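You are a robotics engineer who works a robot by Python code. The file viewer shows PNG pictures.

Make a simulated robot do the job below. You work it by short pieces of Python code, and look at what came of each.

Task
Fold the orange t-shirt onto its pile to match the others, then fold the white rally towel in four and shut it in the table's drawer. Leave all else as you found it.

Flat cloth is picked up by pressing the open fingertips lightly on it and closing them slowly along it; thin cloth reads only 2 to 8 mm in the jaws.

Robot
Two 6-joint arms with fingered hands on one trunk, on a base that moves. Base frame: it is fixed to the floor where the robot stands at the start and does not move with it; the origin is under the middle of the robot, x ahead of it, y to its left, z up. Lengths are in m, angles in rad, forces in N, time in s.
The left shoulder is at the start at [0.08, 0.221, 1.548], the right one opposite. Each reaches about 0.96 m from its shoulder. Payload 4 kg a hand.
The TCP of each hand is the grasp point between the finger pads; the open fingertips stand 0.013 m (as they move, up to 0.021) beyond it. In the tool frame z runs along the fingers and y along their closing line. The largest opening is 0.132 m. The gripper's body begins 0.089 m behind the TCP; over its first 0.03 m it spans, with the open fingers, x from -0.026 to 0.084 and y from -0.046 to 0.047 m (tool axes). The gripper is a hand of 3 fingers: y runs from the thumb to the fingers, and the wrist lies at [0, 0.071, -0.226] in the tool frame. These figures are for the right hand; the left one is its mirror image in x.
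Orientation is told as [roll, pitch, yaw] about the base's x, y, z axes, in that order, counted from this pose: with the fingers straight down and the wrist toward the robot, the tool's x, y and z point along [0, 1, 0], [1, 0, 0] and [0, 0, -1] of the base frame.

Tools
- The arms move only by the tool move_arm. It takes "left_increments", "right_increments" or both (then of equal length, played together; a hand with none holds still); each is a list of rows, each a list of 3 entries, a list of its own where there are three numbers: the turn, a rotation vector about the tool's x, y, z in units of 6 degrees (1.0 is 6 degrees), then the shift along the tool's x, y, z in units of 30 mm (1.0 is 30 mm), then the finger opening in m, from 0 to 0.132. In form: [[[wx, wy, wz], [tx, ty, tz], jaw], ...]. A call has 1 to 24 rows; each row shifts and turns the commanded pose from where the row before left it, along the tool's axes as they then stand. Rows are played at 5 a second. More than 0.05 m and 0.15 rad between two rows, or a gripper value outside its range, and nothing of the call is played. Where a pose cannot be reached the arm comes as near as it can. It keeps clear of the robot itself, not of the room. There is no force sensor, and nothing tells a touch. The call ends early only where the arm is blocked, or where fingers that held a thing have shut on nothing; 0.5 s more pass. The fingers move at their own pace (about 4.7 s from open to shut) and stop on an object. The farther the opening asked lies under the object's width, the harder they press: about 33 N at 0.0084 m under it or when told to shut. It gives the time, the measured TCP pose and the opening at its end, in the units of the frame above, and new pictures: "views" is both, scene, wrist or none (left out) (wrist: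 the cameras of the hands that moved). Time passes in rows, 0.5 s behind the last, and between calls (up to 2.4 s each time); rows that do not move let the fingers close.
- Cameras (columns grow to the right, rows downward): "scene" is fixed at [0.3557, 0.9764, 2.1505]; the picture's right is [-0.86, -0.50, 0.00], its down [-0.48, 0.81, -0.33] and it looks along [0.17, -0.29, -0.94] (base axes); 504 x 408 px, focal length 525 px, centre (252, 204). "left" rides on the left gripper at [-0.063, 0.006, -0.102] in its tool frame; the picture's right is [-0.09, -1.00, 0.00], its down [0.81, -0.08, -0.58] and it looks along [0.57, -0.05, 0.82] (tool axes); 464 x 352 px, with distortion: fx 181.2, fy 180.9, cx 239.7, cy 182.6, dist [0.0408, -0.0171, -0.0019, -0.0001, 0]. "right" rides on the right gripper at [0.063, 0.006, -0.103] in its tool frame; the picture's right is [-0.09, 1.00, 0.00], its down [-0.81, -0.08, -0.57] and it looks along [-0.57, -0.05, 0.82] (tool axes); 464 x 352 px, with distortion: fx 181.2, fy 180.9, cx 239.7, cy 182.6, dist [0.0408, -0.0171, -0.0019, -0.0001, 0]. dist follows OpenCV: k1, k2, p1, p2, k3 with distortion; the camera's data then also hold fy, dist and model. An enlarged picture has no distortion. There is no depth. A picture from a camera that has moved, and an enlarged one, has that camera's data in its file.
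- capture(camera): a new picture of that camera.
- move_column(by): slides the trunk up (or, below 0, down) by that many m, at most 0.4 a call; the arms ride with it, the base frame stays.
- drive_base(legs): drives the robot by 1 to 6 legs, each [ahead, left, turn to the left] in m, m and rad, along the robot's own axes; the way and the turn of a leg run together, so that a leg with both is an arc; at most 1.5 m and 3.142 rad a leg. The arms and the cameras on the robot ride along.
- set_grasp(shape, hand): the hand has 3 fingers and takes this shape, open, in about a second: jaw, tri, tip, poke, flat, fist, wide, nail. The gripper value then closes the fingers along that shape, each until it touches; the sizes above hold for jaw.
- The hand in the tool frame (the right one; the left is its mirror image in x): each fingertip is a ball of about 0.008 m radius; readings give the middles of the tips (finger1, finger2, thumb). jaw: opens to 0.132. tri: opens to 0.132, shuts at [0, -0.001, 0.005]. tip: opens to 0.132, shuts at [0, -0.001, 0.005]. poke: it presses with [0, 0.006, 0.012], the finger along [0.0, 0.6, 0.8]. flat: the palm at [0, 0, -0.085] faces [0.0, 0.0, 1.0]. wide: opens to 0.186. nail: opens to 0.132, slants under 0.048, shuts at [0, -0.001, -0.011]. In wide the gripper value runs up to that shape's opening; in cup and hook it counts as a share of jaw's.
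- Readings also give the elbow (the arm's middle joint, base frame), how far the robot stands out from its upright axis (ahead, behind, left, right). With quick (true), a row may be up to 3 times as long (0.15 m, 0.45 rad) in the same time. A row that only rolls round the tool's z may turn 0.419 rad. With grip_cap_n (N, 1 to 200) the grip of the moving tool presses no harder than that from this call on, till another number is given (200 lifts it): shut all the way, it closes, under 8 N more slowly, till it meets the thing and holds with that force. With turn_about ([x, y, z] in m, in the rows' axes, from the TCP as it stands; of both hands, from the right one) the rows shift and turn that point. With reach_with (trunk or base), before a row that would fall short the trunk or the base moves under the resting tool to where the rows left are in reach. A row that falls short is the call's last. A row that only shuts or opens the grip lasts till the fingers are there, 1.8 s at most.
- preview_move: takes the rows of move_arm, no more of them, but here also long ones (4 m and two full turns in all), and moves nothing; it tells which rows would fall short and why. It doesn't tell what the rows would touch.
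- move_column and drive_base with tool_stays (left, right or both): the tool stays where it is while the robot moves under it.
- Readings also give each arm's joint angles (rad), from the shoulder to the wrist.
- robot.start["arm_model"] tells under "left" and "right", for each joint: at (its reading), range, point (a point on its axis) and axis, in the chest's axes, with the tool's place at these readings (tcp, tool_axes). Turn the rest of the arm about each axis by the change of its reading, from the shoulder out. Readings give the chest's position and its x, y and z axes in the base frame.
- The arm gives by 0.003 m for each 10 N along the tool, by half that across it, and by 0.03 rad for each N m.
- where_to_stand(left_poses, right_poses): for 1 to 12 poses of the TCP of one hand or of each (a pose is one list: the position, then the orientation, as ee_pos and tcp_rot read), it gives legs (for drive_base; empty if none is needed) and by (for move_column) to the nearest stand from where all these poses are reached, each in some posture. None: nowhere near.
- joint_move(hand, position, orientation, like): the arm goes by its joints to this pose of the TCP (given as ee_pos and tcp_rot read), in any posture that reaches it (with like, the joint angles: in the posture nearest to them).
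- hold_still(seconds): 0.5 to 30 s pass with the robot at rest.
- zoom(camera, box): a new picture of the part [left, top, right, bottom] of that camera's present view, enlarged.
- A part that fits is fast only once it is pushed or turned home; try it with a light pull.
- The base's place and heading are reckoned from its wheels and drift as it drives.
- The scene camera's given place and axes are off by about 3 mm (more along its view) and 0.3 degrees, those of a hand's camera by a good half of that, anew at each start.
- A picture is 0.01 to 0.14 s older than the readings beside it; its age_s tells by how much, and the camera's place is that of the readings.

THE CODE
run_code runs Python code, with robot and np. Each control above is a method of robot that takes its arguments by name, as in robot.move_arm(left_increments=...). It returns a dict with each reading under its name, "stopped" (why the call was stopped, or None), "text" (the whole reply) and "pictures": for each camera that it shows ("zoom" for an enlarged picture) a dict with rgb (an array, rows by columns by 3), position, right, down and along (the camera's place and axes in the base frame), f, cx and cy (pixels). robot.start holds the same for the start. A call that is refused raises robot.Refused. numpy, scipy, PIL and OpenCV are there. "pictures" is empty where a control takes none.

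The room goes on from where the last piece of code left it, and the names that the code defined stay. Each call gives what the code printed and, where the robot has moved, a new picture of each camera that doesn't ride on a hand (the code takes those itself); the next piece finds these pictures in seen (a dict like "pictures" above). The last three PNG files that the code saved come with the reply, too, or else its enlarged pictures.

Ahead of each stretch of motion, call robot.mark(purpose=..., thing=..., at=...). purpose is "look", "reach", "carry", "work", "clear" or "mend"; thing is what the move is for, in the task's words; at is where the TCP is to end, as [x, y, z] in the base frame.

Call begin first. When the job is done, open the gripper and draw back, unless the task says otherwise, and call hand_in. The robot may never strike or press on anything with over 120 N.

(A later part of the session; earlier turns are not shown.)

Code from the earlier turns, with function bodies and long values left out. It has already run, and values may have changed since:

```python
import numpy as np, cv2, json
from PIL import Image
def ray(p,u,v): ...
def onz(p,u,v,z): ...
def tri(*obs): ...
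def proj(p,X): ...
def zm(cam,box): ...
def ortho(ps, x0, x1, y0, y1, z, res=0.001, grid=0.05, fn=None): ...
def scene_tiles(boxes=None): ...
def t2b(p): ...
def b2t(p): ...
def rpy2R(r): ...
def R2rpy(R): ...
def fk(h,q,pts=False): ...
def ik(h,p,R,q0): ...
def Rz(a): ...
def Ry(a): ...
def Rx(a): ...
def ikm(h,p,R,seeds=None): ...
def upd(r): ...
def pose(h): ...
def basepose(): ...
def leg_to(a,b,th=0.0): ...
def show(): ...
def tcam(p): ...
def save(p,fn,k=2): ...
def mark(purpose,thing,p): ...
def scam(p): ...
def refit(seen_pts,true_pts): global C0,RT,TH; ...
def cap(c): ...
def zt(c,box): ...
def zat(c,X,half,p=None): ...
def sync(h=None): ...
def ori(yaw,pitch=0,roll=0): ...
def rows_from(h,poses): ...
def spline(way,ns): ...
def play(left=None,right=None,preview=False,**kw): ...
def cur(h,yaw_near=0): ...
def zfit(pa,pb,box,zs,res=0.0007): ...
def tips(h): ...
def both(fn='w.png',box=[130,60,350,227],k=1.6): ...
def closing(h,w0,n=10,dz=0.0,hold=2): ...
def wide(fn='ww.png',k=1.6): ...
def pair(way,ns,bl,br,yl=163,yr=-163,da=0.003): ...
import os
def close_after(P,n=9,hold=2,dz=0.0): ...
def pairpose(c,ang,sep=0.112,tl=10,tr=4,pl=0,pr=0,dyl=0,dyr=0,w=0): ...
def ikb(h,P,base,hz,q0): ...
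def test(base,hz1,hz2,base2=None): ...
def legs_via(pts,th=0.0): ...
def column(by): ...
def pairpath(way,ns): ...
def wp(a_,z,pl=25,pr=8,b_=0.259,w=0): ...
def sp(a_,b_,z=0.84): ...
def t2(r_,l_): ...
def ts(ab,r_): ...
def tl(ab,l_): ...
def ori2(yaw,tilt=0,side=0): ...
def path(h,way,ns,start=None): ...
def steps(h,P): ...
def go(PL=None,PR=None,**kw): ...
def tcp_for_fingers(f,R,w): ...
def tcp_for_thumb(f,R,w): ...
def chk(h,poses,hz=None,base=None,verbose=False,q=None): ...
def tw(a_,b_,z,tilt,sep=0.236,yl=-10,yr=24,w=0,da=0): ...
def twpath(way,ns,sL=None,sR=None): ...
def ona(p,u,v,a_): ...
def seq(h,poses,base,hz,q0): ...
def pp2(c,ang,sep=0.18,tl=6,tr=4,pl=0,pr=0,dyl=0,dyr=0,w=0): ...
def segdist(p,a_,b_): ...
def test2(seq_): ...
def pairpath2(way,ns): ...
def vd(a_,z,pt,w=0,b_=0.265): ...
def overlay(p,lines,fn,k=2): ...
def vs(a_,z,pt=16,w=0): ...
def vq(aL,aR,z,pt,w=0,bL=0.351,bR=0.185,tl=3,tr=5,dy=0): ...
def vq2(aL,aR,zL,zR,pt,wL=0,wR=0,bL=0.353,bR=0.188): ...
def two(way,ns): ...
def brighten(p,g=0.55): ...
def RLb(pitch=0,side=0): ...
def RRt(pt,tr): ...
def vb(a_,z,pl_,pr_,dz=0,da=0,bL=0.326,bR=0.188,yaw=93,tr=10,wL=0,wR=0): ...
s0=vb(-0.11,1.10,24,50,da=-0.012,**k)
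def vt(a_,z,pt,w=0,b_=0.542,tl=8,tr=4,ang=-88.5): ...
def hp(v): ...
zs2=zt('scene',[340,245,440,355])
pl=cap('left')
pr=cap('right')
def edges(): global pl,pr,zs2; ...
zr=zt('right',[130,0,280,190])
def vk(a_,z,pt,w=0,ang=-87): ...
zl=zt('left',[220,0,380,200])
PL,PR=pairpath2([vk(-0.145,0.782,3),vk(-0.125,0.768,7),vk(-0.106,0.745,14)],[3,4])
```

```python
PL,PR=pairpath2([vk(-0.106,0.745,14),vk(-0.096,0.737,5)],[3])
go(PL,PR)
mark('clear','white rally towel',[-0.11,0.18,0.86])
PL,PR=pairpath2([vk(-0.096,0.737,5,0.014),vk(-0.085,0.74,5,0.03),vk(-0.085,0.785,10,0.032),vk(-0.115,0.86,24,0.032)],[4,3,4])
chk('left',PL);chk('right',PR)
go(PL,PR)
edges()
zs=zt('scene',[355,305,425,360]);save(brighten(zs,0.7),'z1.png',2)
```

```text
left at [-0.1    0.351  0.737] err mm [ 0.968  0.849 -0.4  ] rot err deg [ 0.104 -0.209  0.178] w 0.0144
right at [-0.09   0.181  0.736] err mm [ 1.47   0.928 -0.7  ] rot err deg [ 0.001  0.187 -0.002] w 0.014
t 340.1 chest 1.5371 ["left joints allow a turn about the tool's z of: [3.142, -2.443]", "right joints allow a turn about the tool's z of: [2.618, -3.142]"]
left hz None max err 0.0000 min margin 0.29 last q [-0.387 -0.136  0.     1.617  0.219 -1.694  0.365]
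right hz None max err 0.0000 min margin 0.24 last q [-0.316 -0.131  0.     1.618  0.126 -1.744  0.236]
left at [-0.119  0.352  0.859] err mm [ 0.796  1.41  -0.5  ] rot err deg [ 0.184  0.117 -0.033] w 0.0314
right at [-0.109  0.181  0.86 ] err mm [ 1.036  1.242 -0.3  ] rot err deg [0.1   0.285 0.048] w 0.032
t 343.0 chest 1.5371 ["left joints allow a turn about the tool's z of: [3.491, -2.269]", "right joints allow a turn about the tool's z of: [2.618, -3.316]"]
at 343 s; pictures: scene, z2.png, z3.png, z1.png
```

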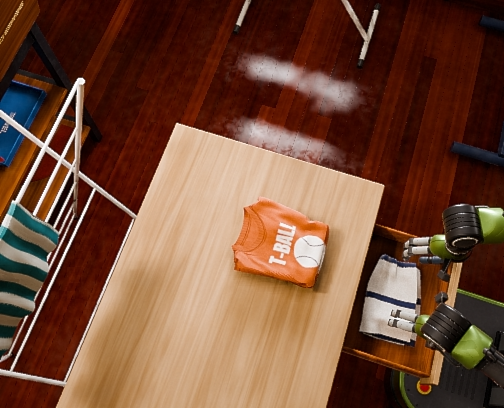

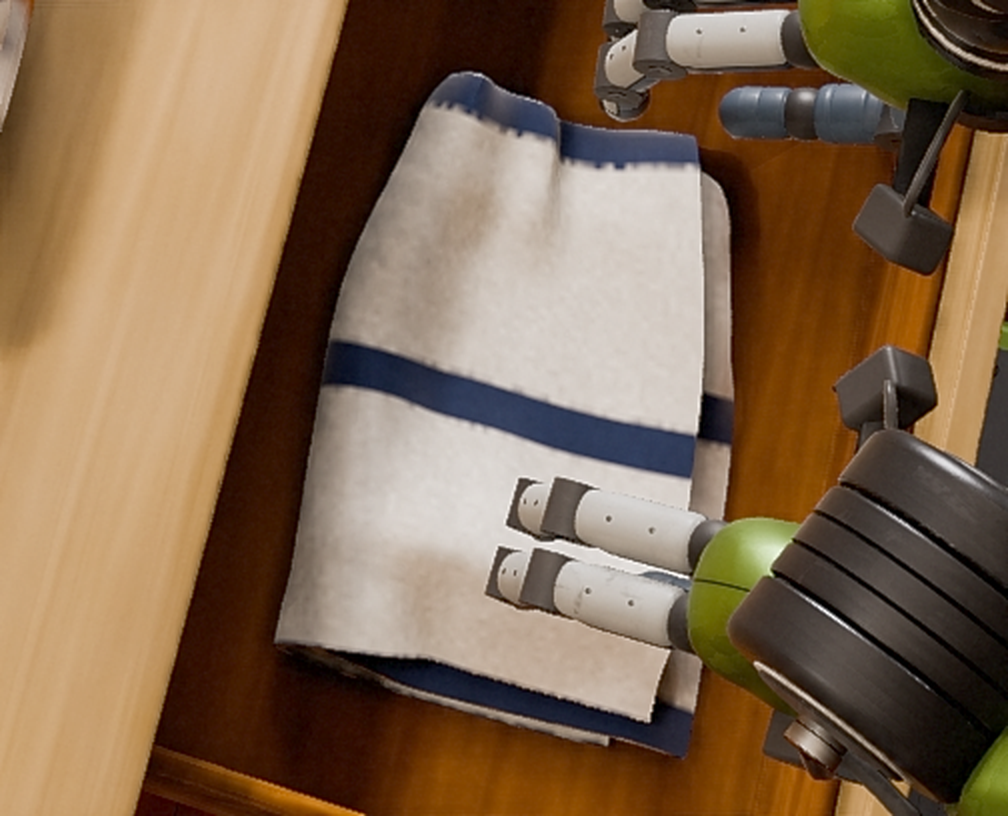

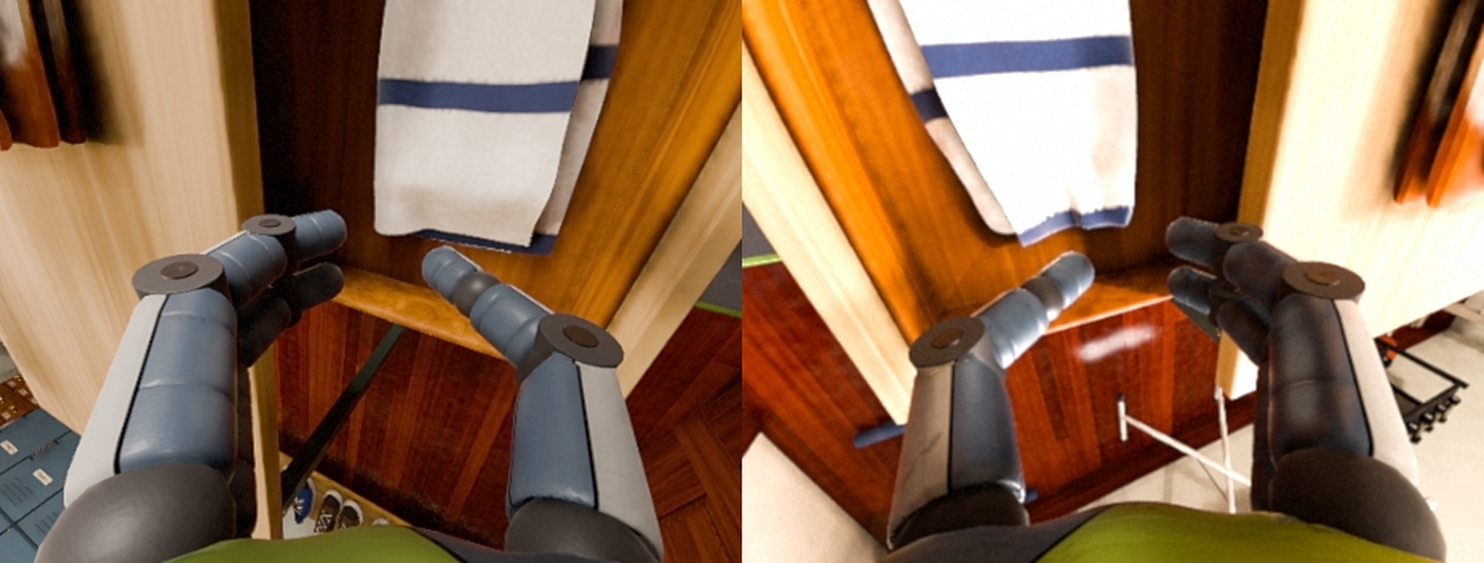

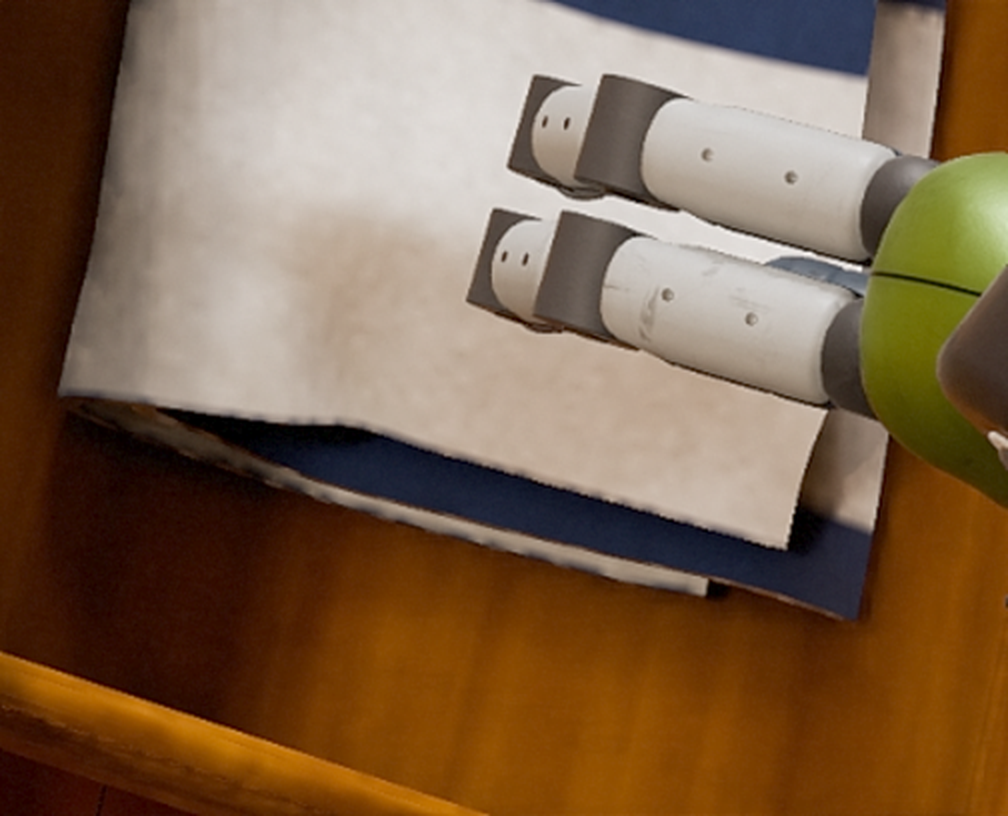

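```python
print('L1',tri((zs,788/2,549/2),(pl,529/1.6,245/1.6)),'L3',tri((zs,858/2,619/2),(pl,549/1.6,253/1.6)),'L4',onz(zs,707/2,596/2,0.698))
print('fold left',tri((zs,58/2,396/2),(pl,378/1.6,234/1.6)))
prc=dict(pr);prc['position']=np.array(pr['position'])-[0.005,0.002,0]
print('right top corner',tri((zs2,696/2,135/2),(prc,1022/1.6-464,246/1.6)))
print('right wrinkle',tri((zs2,556/2,112/2),(prc,1077/1.6-464,222/1.6)))
print('right fold',tri((zs2,465/2,72/2),(prc,1128/1.6-464,226/1.6)))
print('mid fold',tri((zs2,330/2,343/2),(pl,380/1.6,80/1.6)),tri((zs2,323/2,385/2),(pl,378/1.6,103/1.6)))
ortho([zs2],-0.23,0.0,0.11,0.42,0.71,res=0.0004,grid=0.02,fn='o.png')
zr=zt('right',[120,70,270,180]);save(zr,'z1.png',2.2)
zs3=zt('scene',[370,245,425,290]);save(zs3,'z2.png',2)
```

```text
L1 (array([-0.184,  0.364,  0.703]), [0.0010942552998961545, 0.001094255299896189]) L3 (array([-0.202,  0.37 ,  0.689]), [0.0012733099132449313, 0.0012733099132449773]) L4 [-0.174  0.377  0.698]
fold left (array([-0.05 ,  0.383,  0.708]), [0.002985510161949882, 0.0029855101619499285])
right top corner (array([-0.147,  0.156,  0.733]), [0.0007787963008741075, 0.0007787963008741267])
right wrinkle (array([-0.099,  0.162,  0.718]), [0.0013648469187688957, 0.0013648469187688983])
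right fold (array([-0.06 ,  0.16 ,  0.736]), [0.0016766909781202194, 0.0016766909781202905])
mid fold (array([-0.04 ,  0.269,  0.713]), [0.0017568488556684774, 0.0017568488556685706]) (array([-0.041,  0.284,  0.714]), [0.0025117648798931233, 0.0025117648798931554])
at 343 s; pictures: o.png, z1.png, z2.png
```

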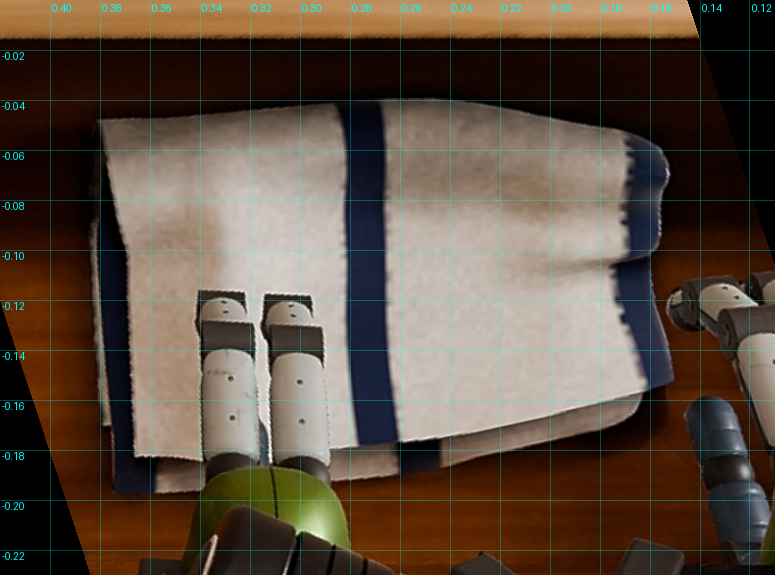

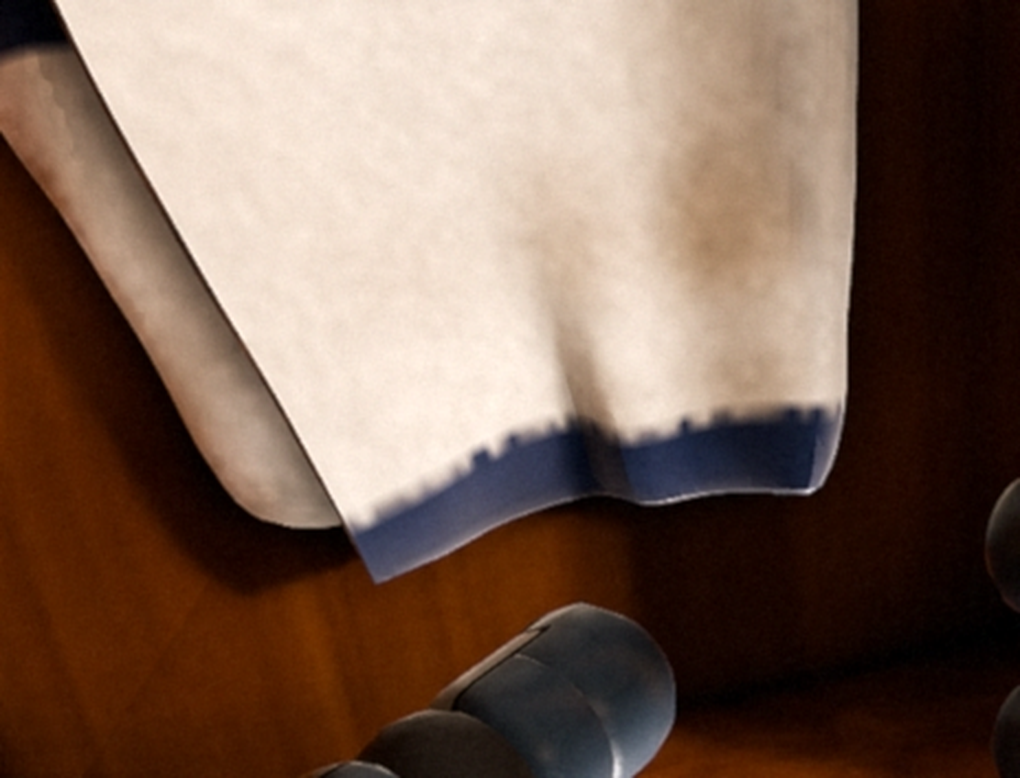

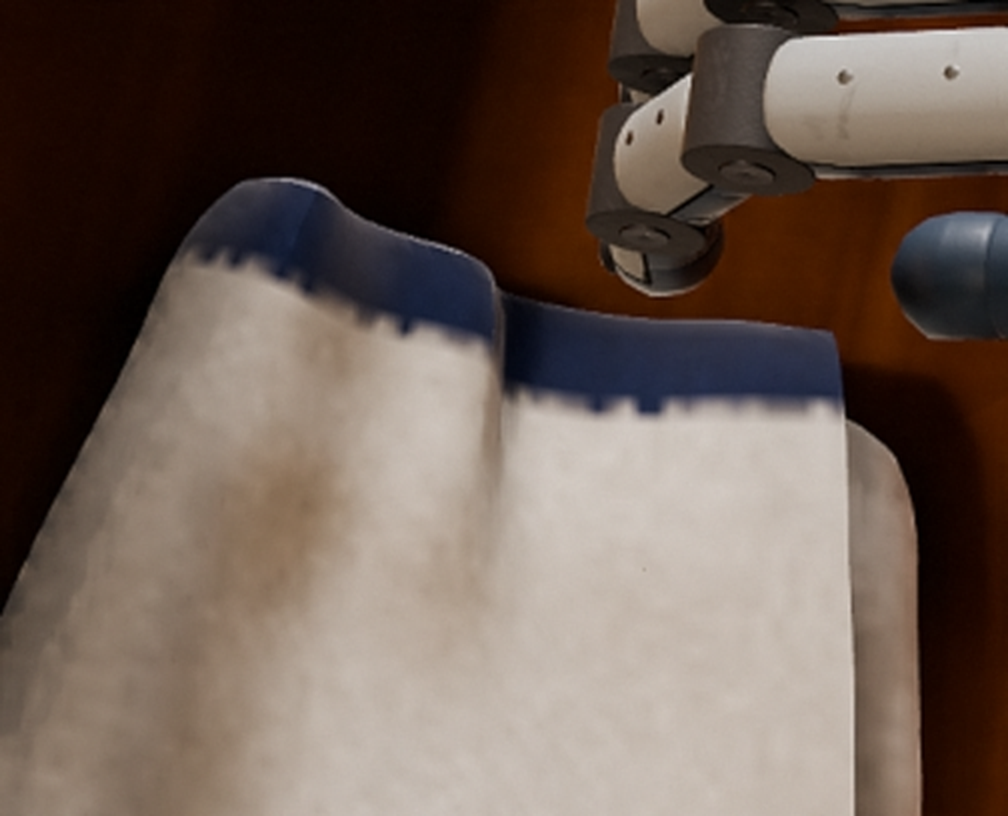

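```python
PR=path('right',[([-0.24,0.205,0.865],ori(0,-26,0),0.02),([-0.325,0.25,0.815],ori(0,-30,0),0.015),([-0.33,0.2655,0.732],ori(0,-34,0),0.015)],[5,5,5])
PL=path('left',[([-0.14,0.45,0.90],ori(0,-32,0),0.06),([-0.18,0.53,0.93],ori(0,-38,0),0.09)],[7,8])
qR=chk('right',PR);chk('left',PL)
PP=path('right',[([-0.17,0.2655,0.729],ori(0,-44,0),0.015),([-0.045,0.2655,0.729],ori(0,-50,0),0.015)],[8,8],start=PR[-1])
chk('right',PP,q=qR)
r=play(PL,PR,preview=True)
```

```text
right hz None max err 0.0000 min margin 0.27 last q [-1.329 -0.269  0.     1.304  0.119 -1.064  1.273]
left hz None max err 0.0000 min margin 0.29 last q [ 0.148 -0.519  0.     2.077 -0.005 -1.595 -0.151]
right hz None max err 0.0000 min margin 0.62 last q [-0.638  0.18   0.     0.698 -0.152 -0.745  0.747]
every row is in reach
left fingertips at the last pose, as now bent (base frame): [[0.049, 0.83, 0.941], [0.043, 0.853, 0.941], [0.008, 0.833, 0.911]]
right fingertips at the last pose, as now bent (base frame): [[-0.042, 0.561, 0.741], [-0.036, 0.538, 0.74], [-0.08, 0.54, 0.714]]
at 343 s; pictures: scene
```

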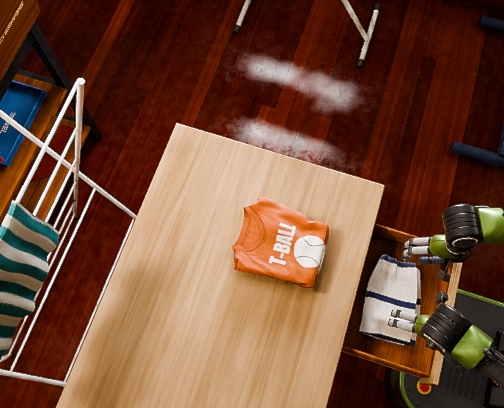

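```python
PR=path('right',[([-0.24,0.205,0.865],ori(0,-25,0),0.02),([-0.32,0.25,0.815],ori(0,-28,0),0.015),([-0.328,0.2655,0.732],ori(0,-31,0),0.015)],[5,5,5])
mark('reach','drawer',[-0.328,0.2655,0.732])
go(PL,PR)
print(tips('right'))
pr=cap('right');save(brighten(pr,0.9),'r.png',2)
zk=zt('scene',[380,240,504,390]);save(brighten(zk,0.7),'z2.png',2)
```

```text
left at [-0.179  0.532  0.93 ] err mm [ 1.413  1.553 -0.3  ] rot err deg [ 0.181  0.184 -0.07 ] w 0.0908
right at [-0.328  0.267  0.731] err mm [ 0.041  1.016 -0.6  ] rot err deg [ 0.     0.175 -0.097] w 0.014
t 347.4 chest 1.537 ["left joints allow a turn about the tool's z of: [2.618, -0.175]", "right joints allow a turn about the tool's z of: [1.047, -4.712]"]
[[-0.312  0.279  0.734]
 [-0.311  0.255  0.735]
 [-0.341  0.266  0.719]]
at 347 s; pictures: scene, r.png, z2.png
```

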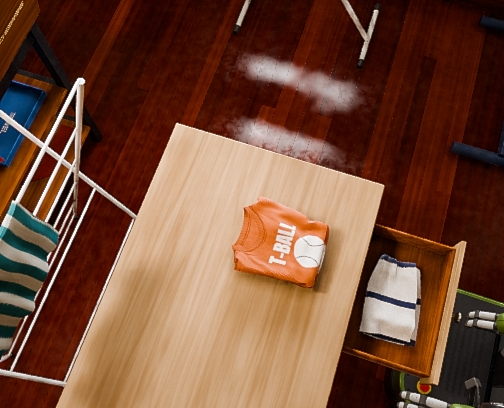

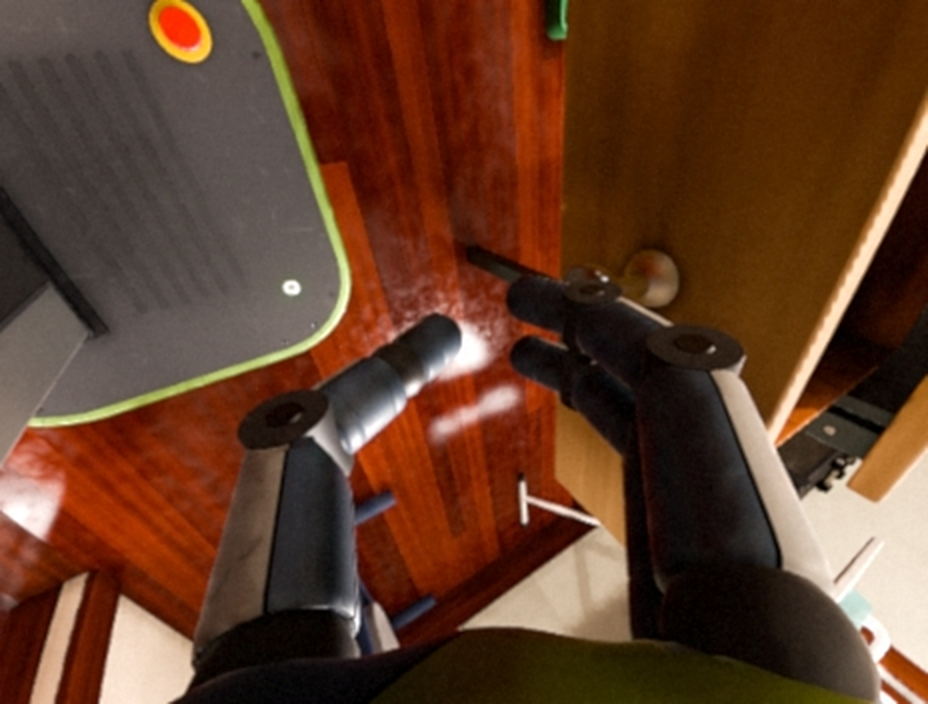

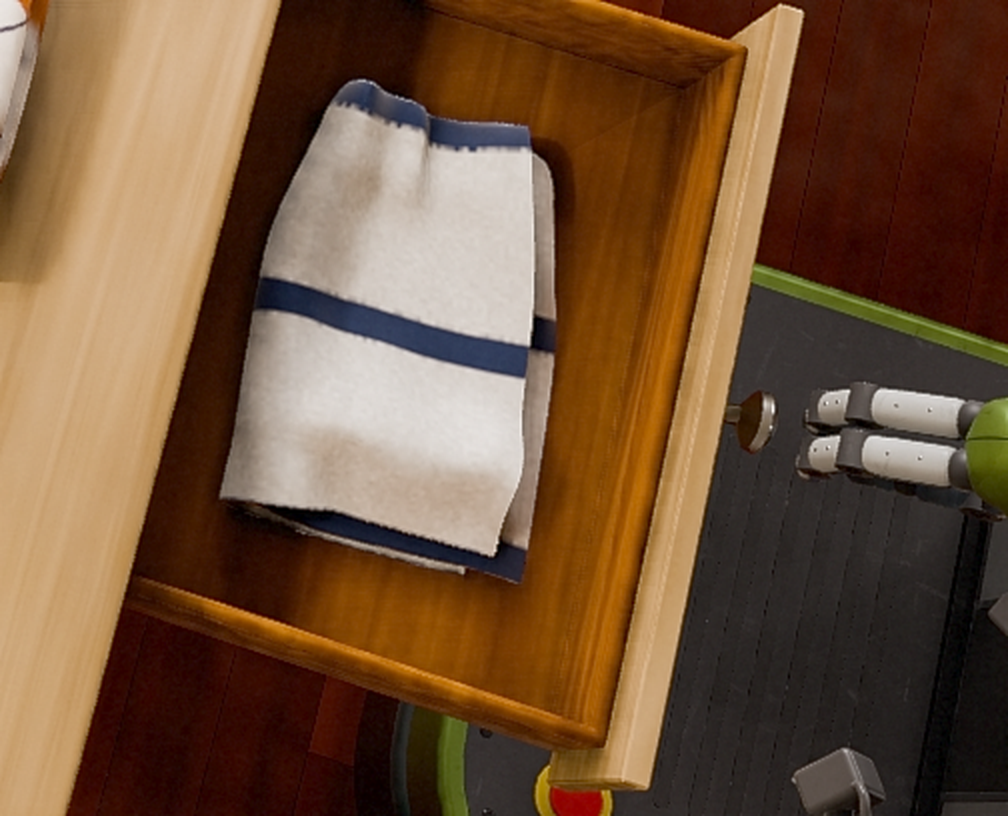

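```python
print('knob rim',onz(zk,768/2,421/2,0.731))
mark('work','drawer',[-0.047,0.2655,0.727])
PR=path('right',[([-0.305,0.2655,0.727],ori(0,-34,0),0.015),([-0.20,0.2655,0.727],ori(0,-43,0),0.015),([-0.10,0.2655,0.727],ori(0,-49,0),0.015),([-0.085,0.2655,0.727],ori(0,-50,0),0.015)],[3,7,7,2])
chk('right',PR)
go(None,PR)
print(tips('right'))
pr=cap('right');save(brighten(pr,0.9),'r.png',2)
zk2=zt('scene',[330,225,430,370]);save(brighten(zk2,0.7),'z2.png',2)
```

```text
knob rim [-0.29   0.264  0.731]
right hz None max err 0.0000 min margin 0.61 last q [-0.713  0.077  0.     0.828 -0.16  -0.783  0.823]
right at [-0.087  0.266  0.726] err mm [-1.836  0.336 -1.1  ] rot err deg [-0.444  0.207  0.294] w 0.015
t 351.7 chest 1.537 ["right joints allow a turn about the tool's z of: [0.873, -0.873]"]
[[-0.072  0.278  0.734]
 [-0.072  0.254  0.735]
 [-0.095  0.265  0.71 ]]
at 352 s; pictures: scene, r.png, z2.png
```

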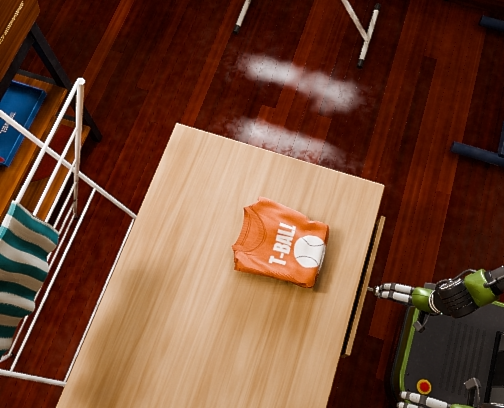

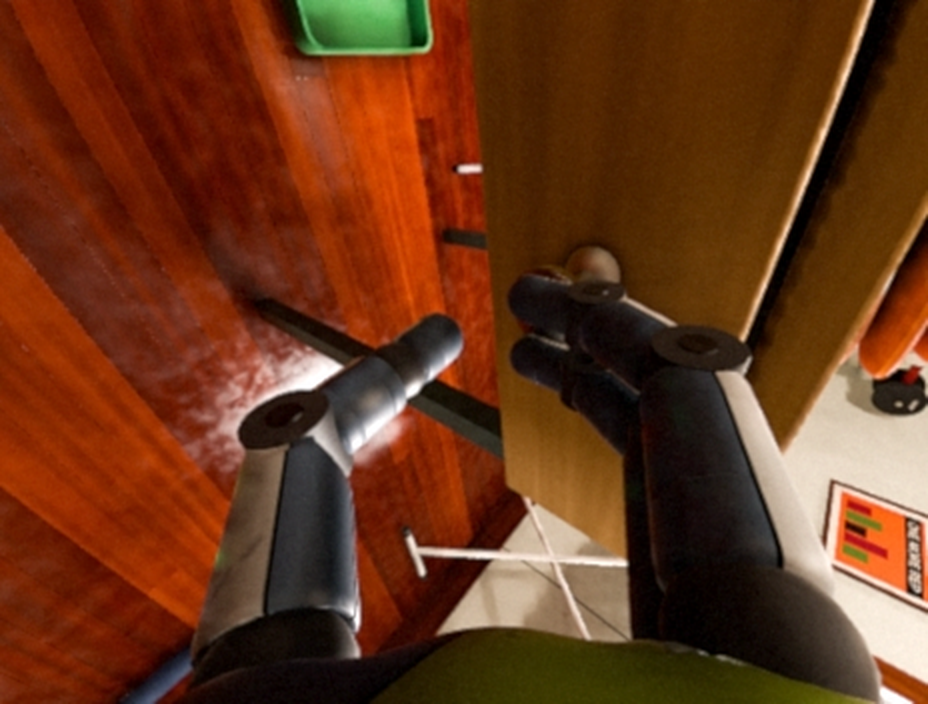

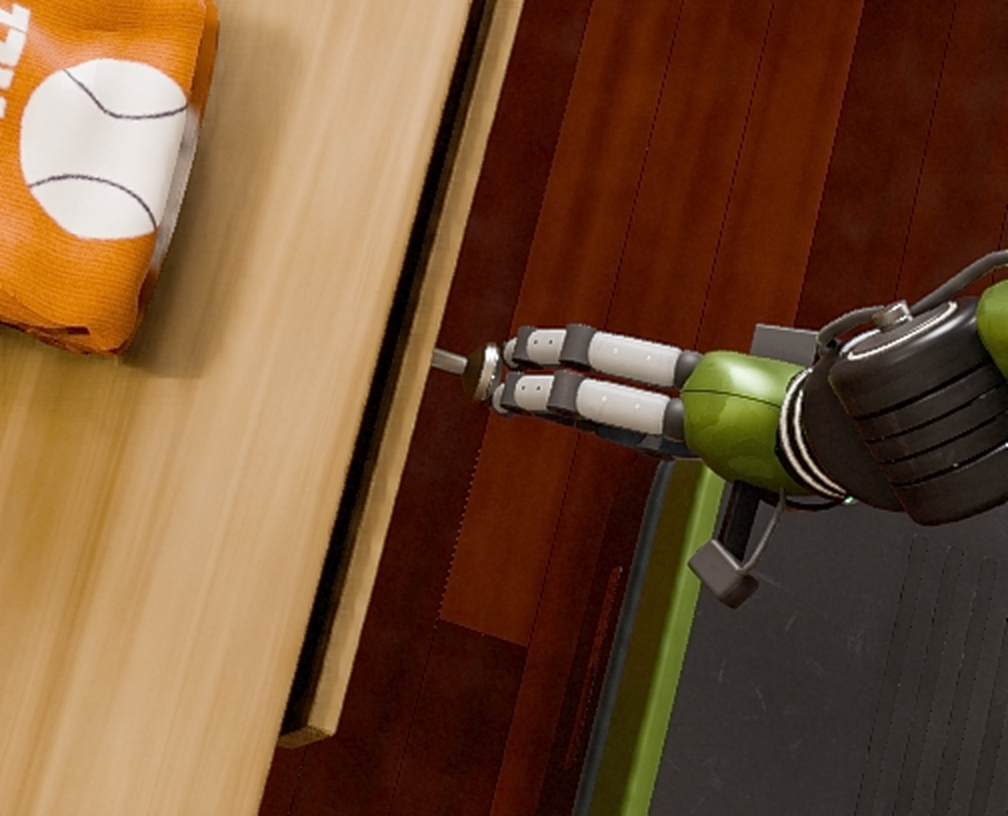

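```python
k0=onz(zk2,491/2,371/2,0.731);print('knob rim',k0,'front top',onz(zk2,337/2,730/2,0.79))
rest=-0.018-k0[0];print('rest',rest)
R50=ori(0,-50,0);a_end=-0.085+rest
for a_,n in ((a_end,5),(a_end+0.004,1),(a_end+0.008,1),(a_end+0.012,1)):
    go(None,path('right',[([a_,0.2655,0.727],R50,0.015)],[n]))
    lag=a_-pose('right')[0][0];print('lag',lag)
    if lag>0.004:break
zk3=zt('scene',[345,272,381,301]);save(brighten(zk3,0.7),'z2.png',2)
pr=cap('right');save(brighten(pr,0.9),'r.png',2)
```

```text
knob rim [-0.066  0.264  0.731] front top [-0.029  0.455  0.79 ]
rest 0.047779479897499574
right at [-0.042  0.266  0.727] err mm [-5.108  0.552  0.3  ] rot err deg [-0.515 -0.024  0.377] w 0.0146
t 353.3 chest 1.5371 ["right joints allow a turn about the tool's z of: [0.873, -0.524]"]
lag 0.0051075638622000985
at 353 s; pictures: scene, z2.png, r.png
```

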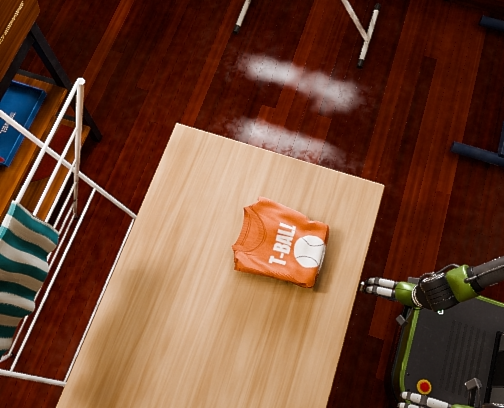

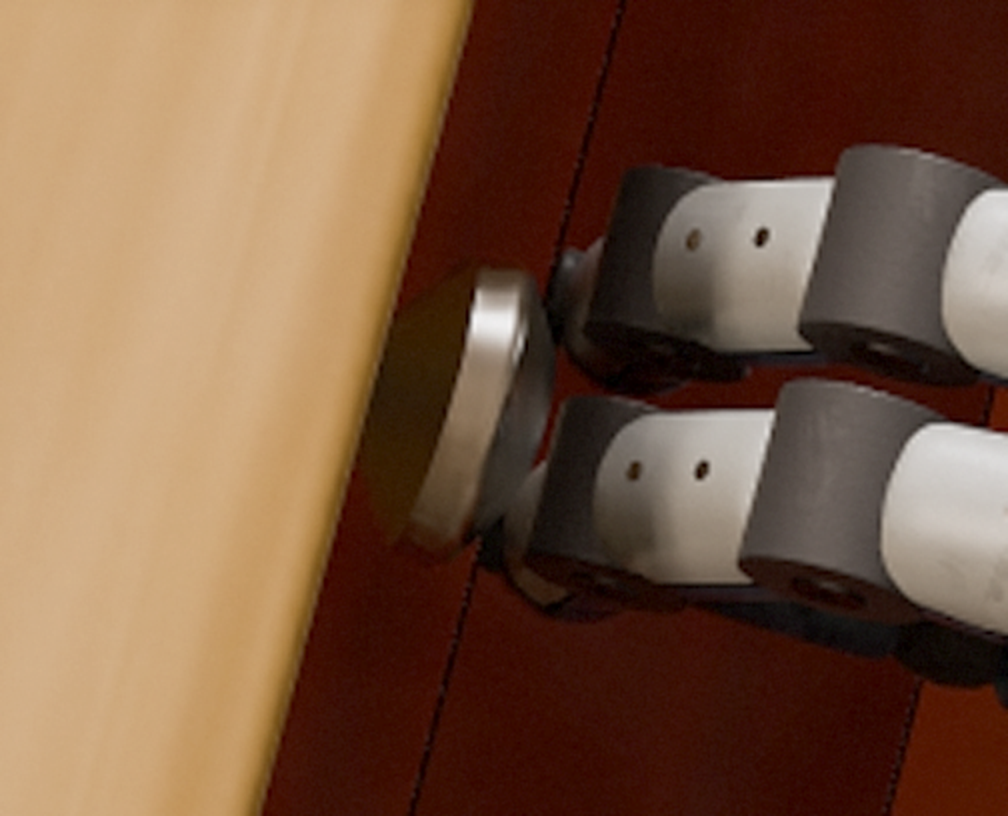

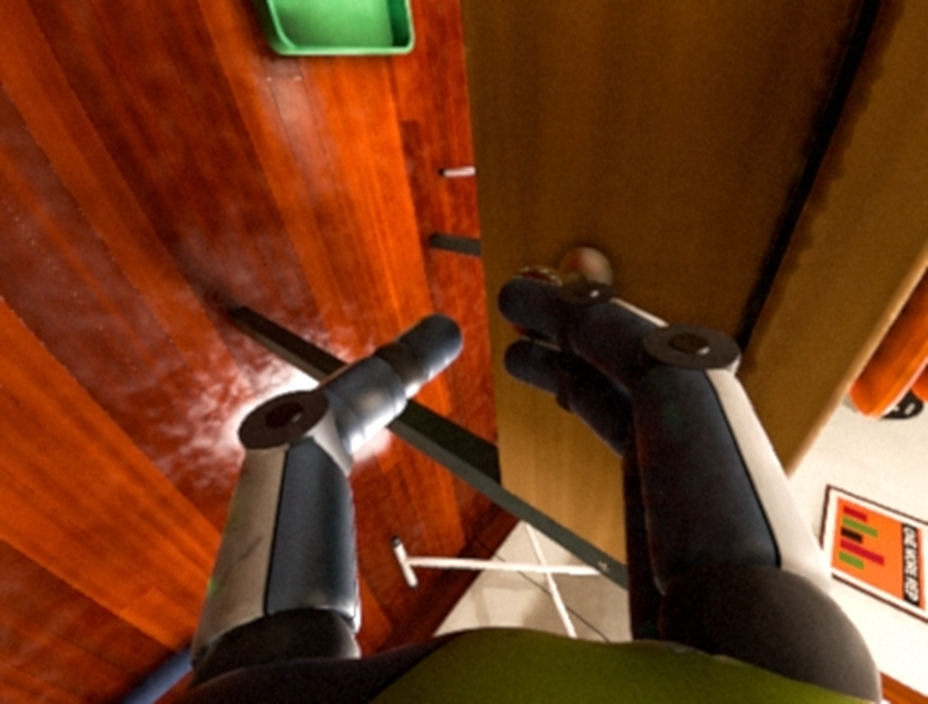

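```python
print('rim now',onz(zk3,475/2,410/2,0.731))
import glob,json
fs=sorted(glob.glob('*zoom*.png'),key=os.path.getmtime);print(len(fs),fs[:3],fs[-3:])
cur=Image.open(fs[-1]);print(cur.info if len(str(cur.info))<800 else str(cur.info)[:800])
s0=robot.start['pictures']['scene']['rgb'];s1=seen['scene']['rgb']
crop=lambda s:np.array(Image.fromarray(s[272:301,345:381]).resize((504,406),Image.BICUBIC))
Image.fromarray(np.hstack([crop(s0),crop(s1)])).save('c.png')
```

```text
rim now [-0.022  0.266  0.731]
0 [] []
Traceback (most recent call last):
  File "code160", line 5, in <module>
    cur=Image.open(fs[-1]);print(cur.info if len(str(cur.info))<800 else str(cur.info)[:800])
                   ~~^^^^
IndexError: list index out of range
at 353 s; pictures: none, as the robot has not moved
```

```python
s0=robot.start['pictures']['scene']['rgb'];s1=robot.capture(camera='scene')['pictures']['scene']['rgb']
crop=lambda s:brighten({'rgb':np.array(Image.fromarray(s[272:301,345:381]).resize((504,406),Image.BICUBIC))},0.7)
Image.fromarray(np.vstack([crop(s0),crop(s1)])).save('c.png')
print(s0[282:289,358:368].mean(2).round());print(s1[282:289,358:368].mean(2).round())
cands=[(n,v) for n,v in globals().items() if isinstance(v,dict) and 'rgb' in v and 'f' in v and v['f']>3000]
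print([(n,round(v['f'])) for n,v in cands])
```

```text
[[123.  36.  20. 100. 255. 232.  68.   9.  13.  13.]
 [105.  28.  67. 219. 255. 233.  68.   8.  13.  14.]
 [ 75.  27.  28.  88. 164. 221.  67.   8.  14.  15.]
 [ 56.  23.  28.  89.  97. 132.  38.  10.  14.  14.]
 [ 43.  22.  34. 116. 119.  76.  20.  13.  14.  13.]
 [ 24.  22.  54. 115. 197.  88.  19.  14.  13.  13.]
 [ 16.  22.  78.  98.  87.  26.  12.  14.  14.  15.]]
[[141.  37.  19. 129. 255. 217.  59.  20.  21.  24.]
 [111.  20.  58. 216. 255. 231.  65.   8.  11.  20.]
 [ 76.  15.  12.  80. 160. 175.  49.   6.   7.   3.]
 [ 56.   9.  14.  68.  79.  51.  16.  30.  12.   2.]
 [ 39.   8.  25. 101.  77.  14.  17.  17.  15.  37.]
 [ 18.  10.  41.  95.  54.  14.  29.   9.  32. 116.]
 [ 11.  14.  62.  81.  33.  13.  39.  14.  58.  84.]]
[('zs', 3780), ('szz', 3150), ('zs3', 4760), ('zs4', 3780), ('zk3', 7351)]
at 353 s; pictures: c.png
```

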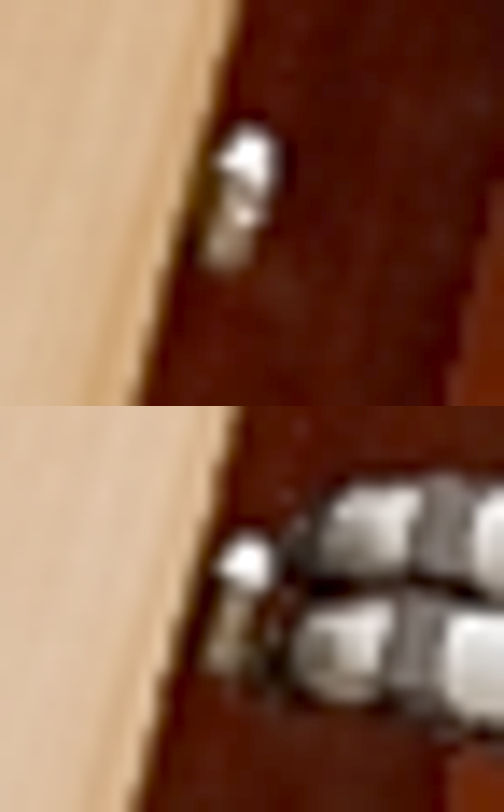

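```python
mark('clear','drawer',[-0.20,0.12,0.92])
PR=path('right',[([-0.10,0.262,0.735],ori(0,-49,0),0.02),([-0.17,0.20,0.82],ori(0,-44,0),0.055),([-0.20,0.12,0.92],ori(0,-40,0),0.09)],[3,6,6])
chk('right',PR)
go(None,PR)
show()
zk3=zt('scene',[345,272,381,301]);print('rim',onz(zk3,475/2,410/2,0.731));save(brighten(zk3,0.7),'z2.png',1)
sz=zt('scene',[215,180,350,300]);save(sz,'s.png',2)
s0=robot.start['pictures']['scene']['rgb'];s1=robot.capture(camera='scene')['pictures']['scene']['rgb']
save(np.hstack([s0,s1]),'c.png',1.5)
```

```text
right hz None max err 0.0000 min margin 0.50 last q [-0.353 -0.564  0.     2.062  0.001 -1.502  0.356]
right at [-0.2    0.121  0.92 ] err mm [-0.086  1.142 -0.1  ] rot err deg [-0.087 -0.222  0.231] w 0.09
t 356.9 chest 1.537 ["right joints allow a turn about the tool's z of: [2.269, -3.491]"]
left [-0.179  0.531  0.93 ] [  0.229 -37.815  -0.211] w 0.0908 q [ 0.148 -0.524  0.     2.082 -0.009 -1.597 -0.152]
right [-0.2    0.121  0.92 ] [ -0.115 -40.222   0.304] w 0.09 q [-0.37  -0.579  0.     2.072 -0.002 -1.491  0.37 ]
base [-0.523  0.282  0.008] chest z 1.537 t 356.9 stopped None
rim [-0.022  0.266  0.731]
at 357 s; pictures: scene, z2.png, s.png, c.png
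```

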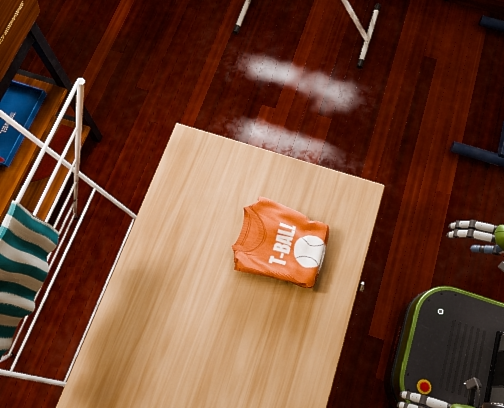

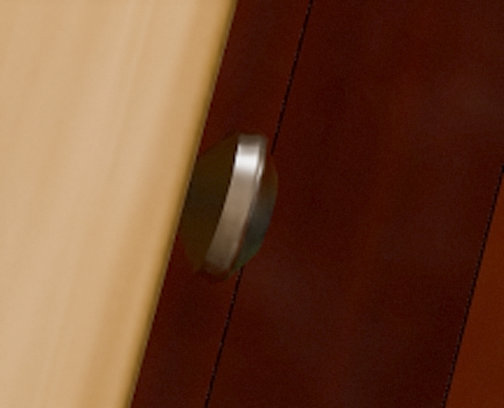

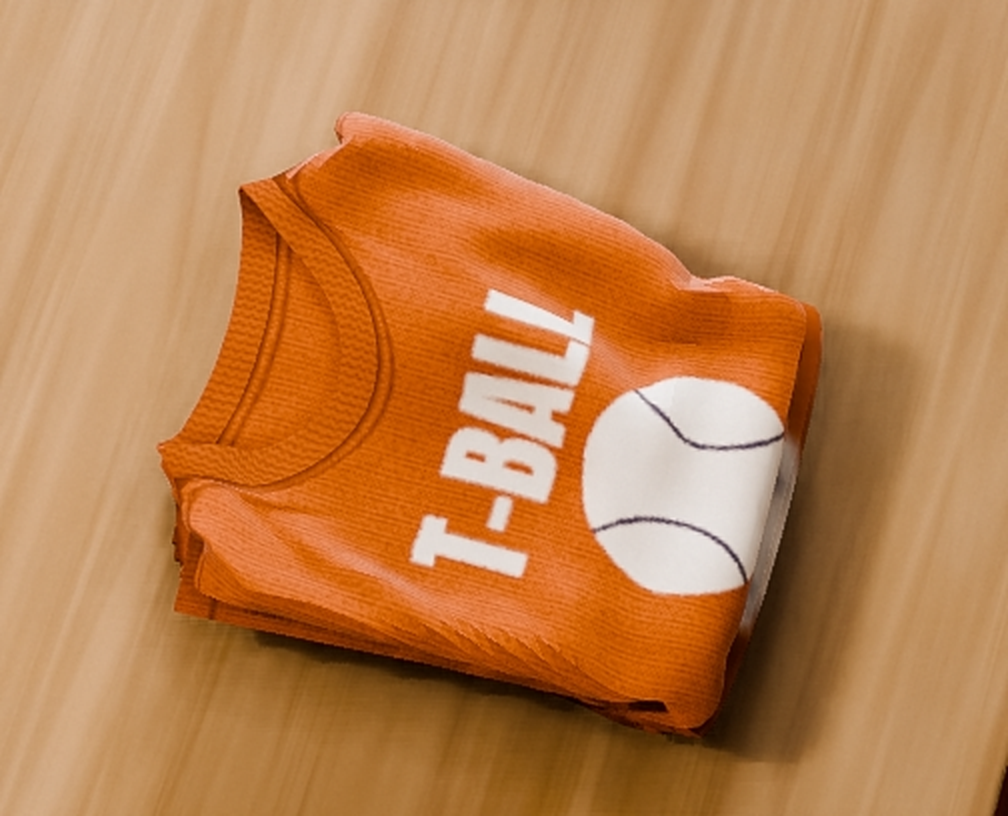

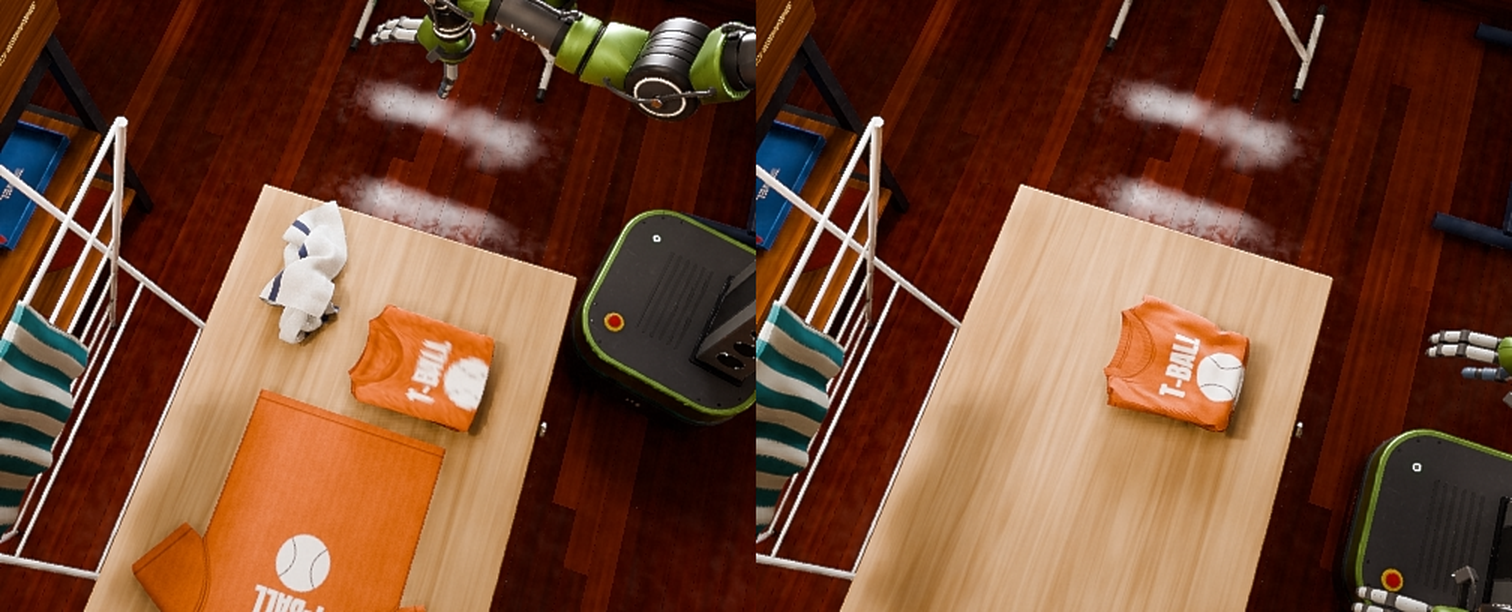

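Request:
hand_in()

```text
Handed in.
```

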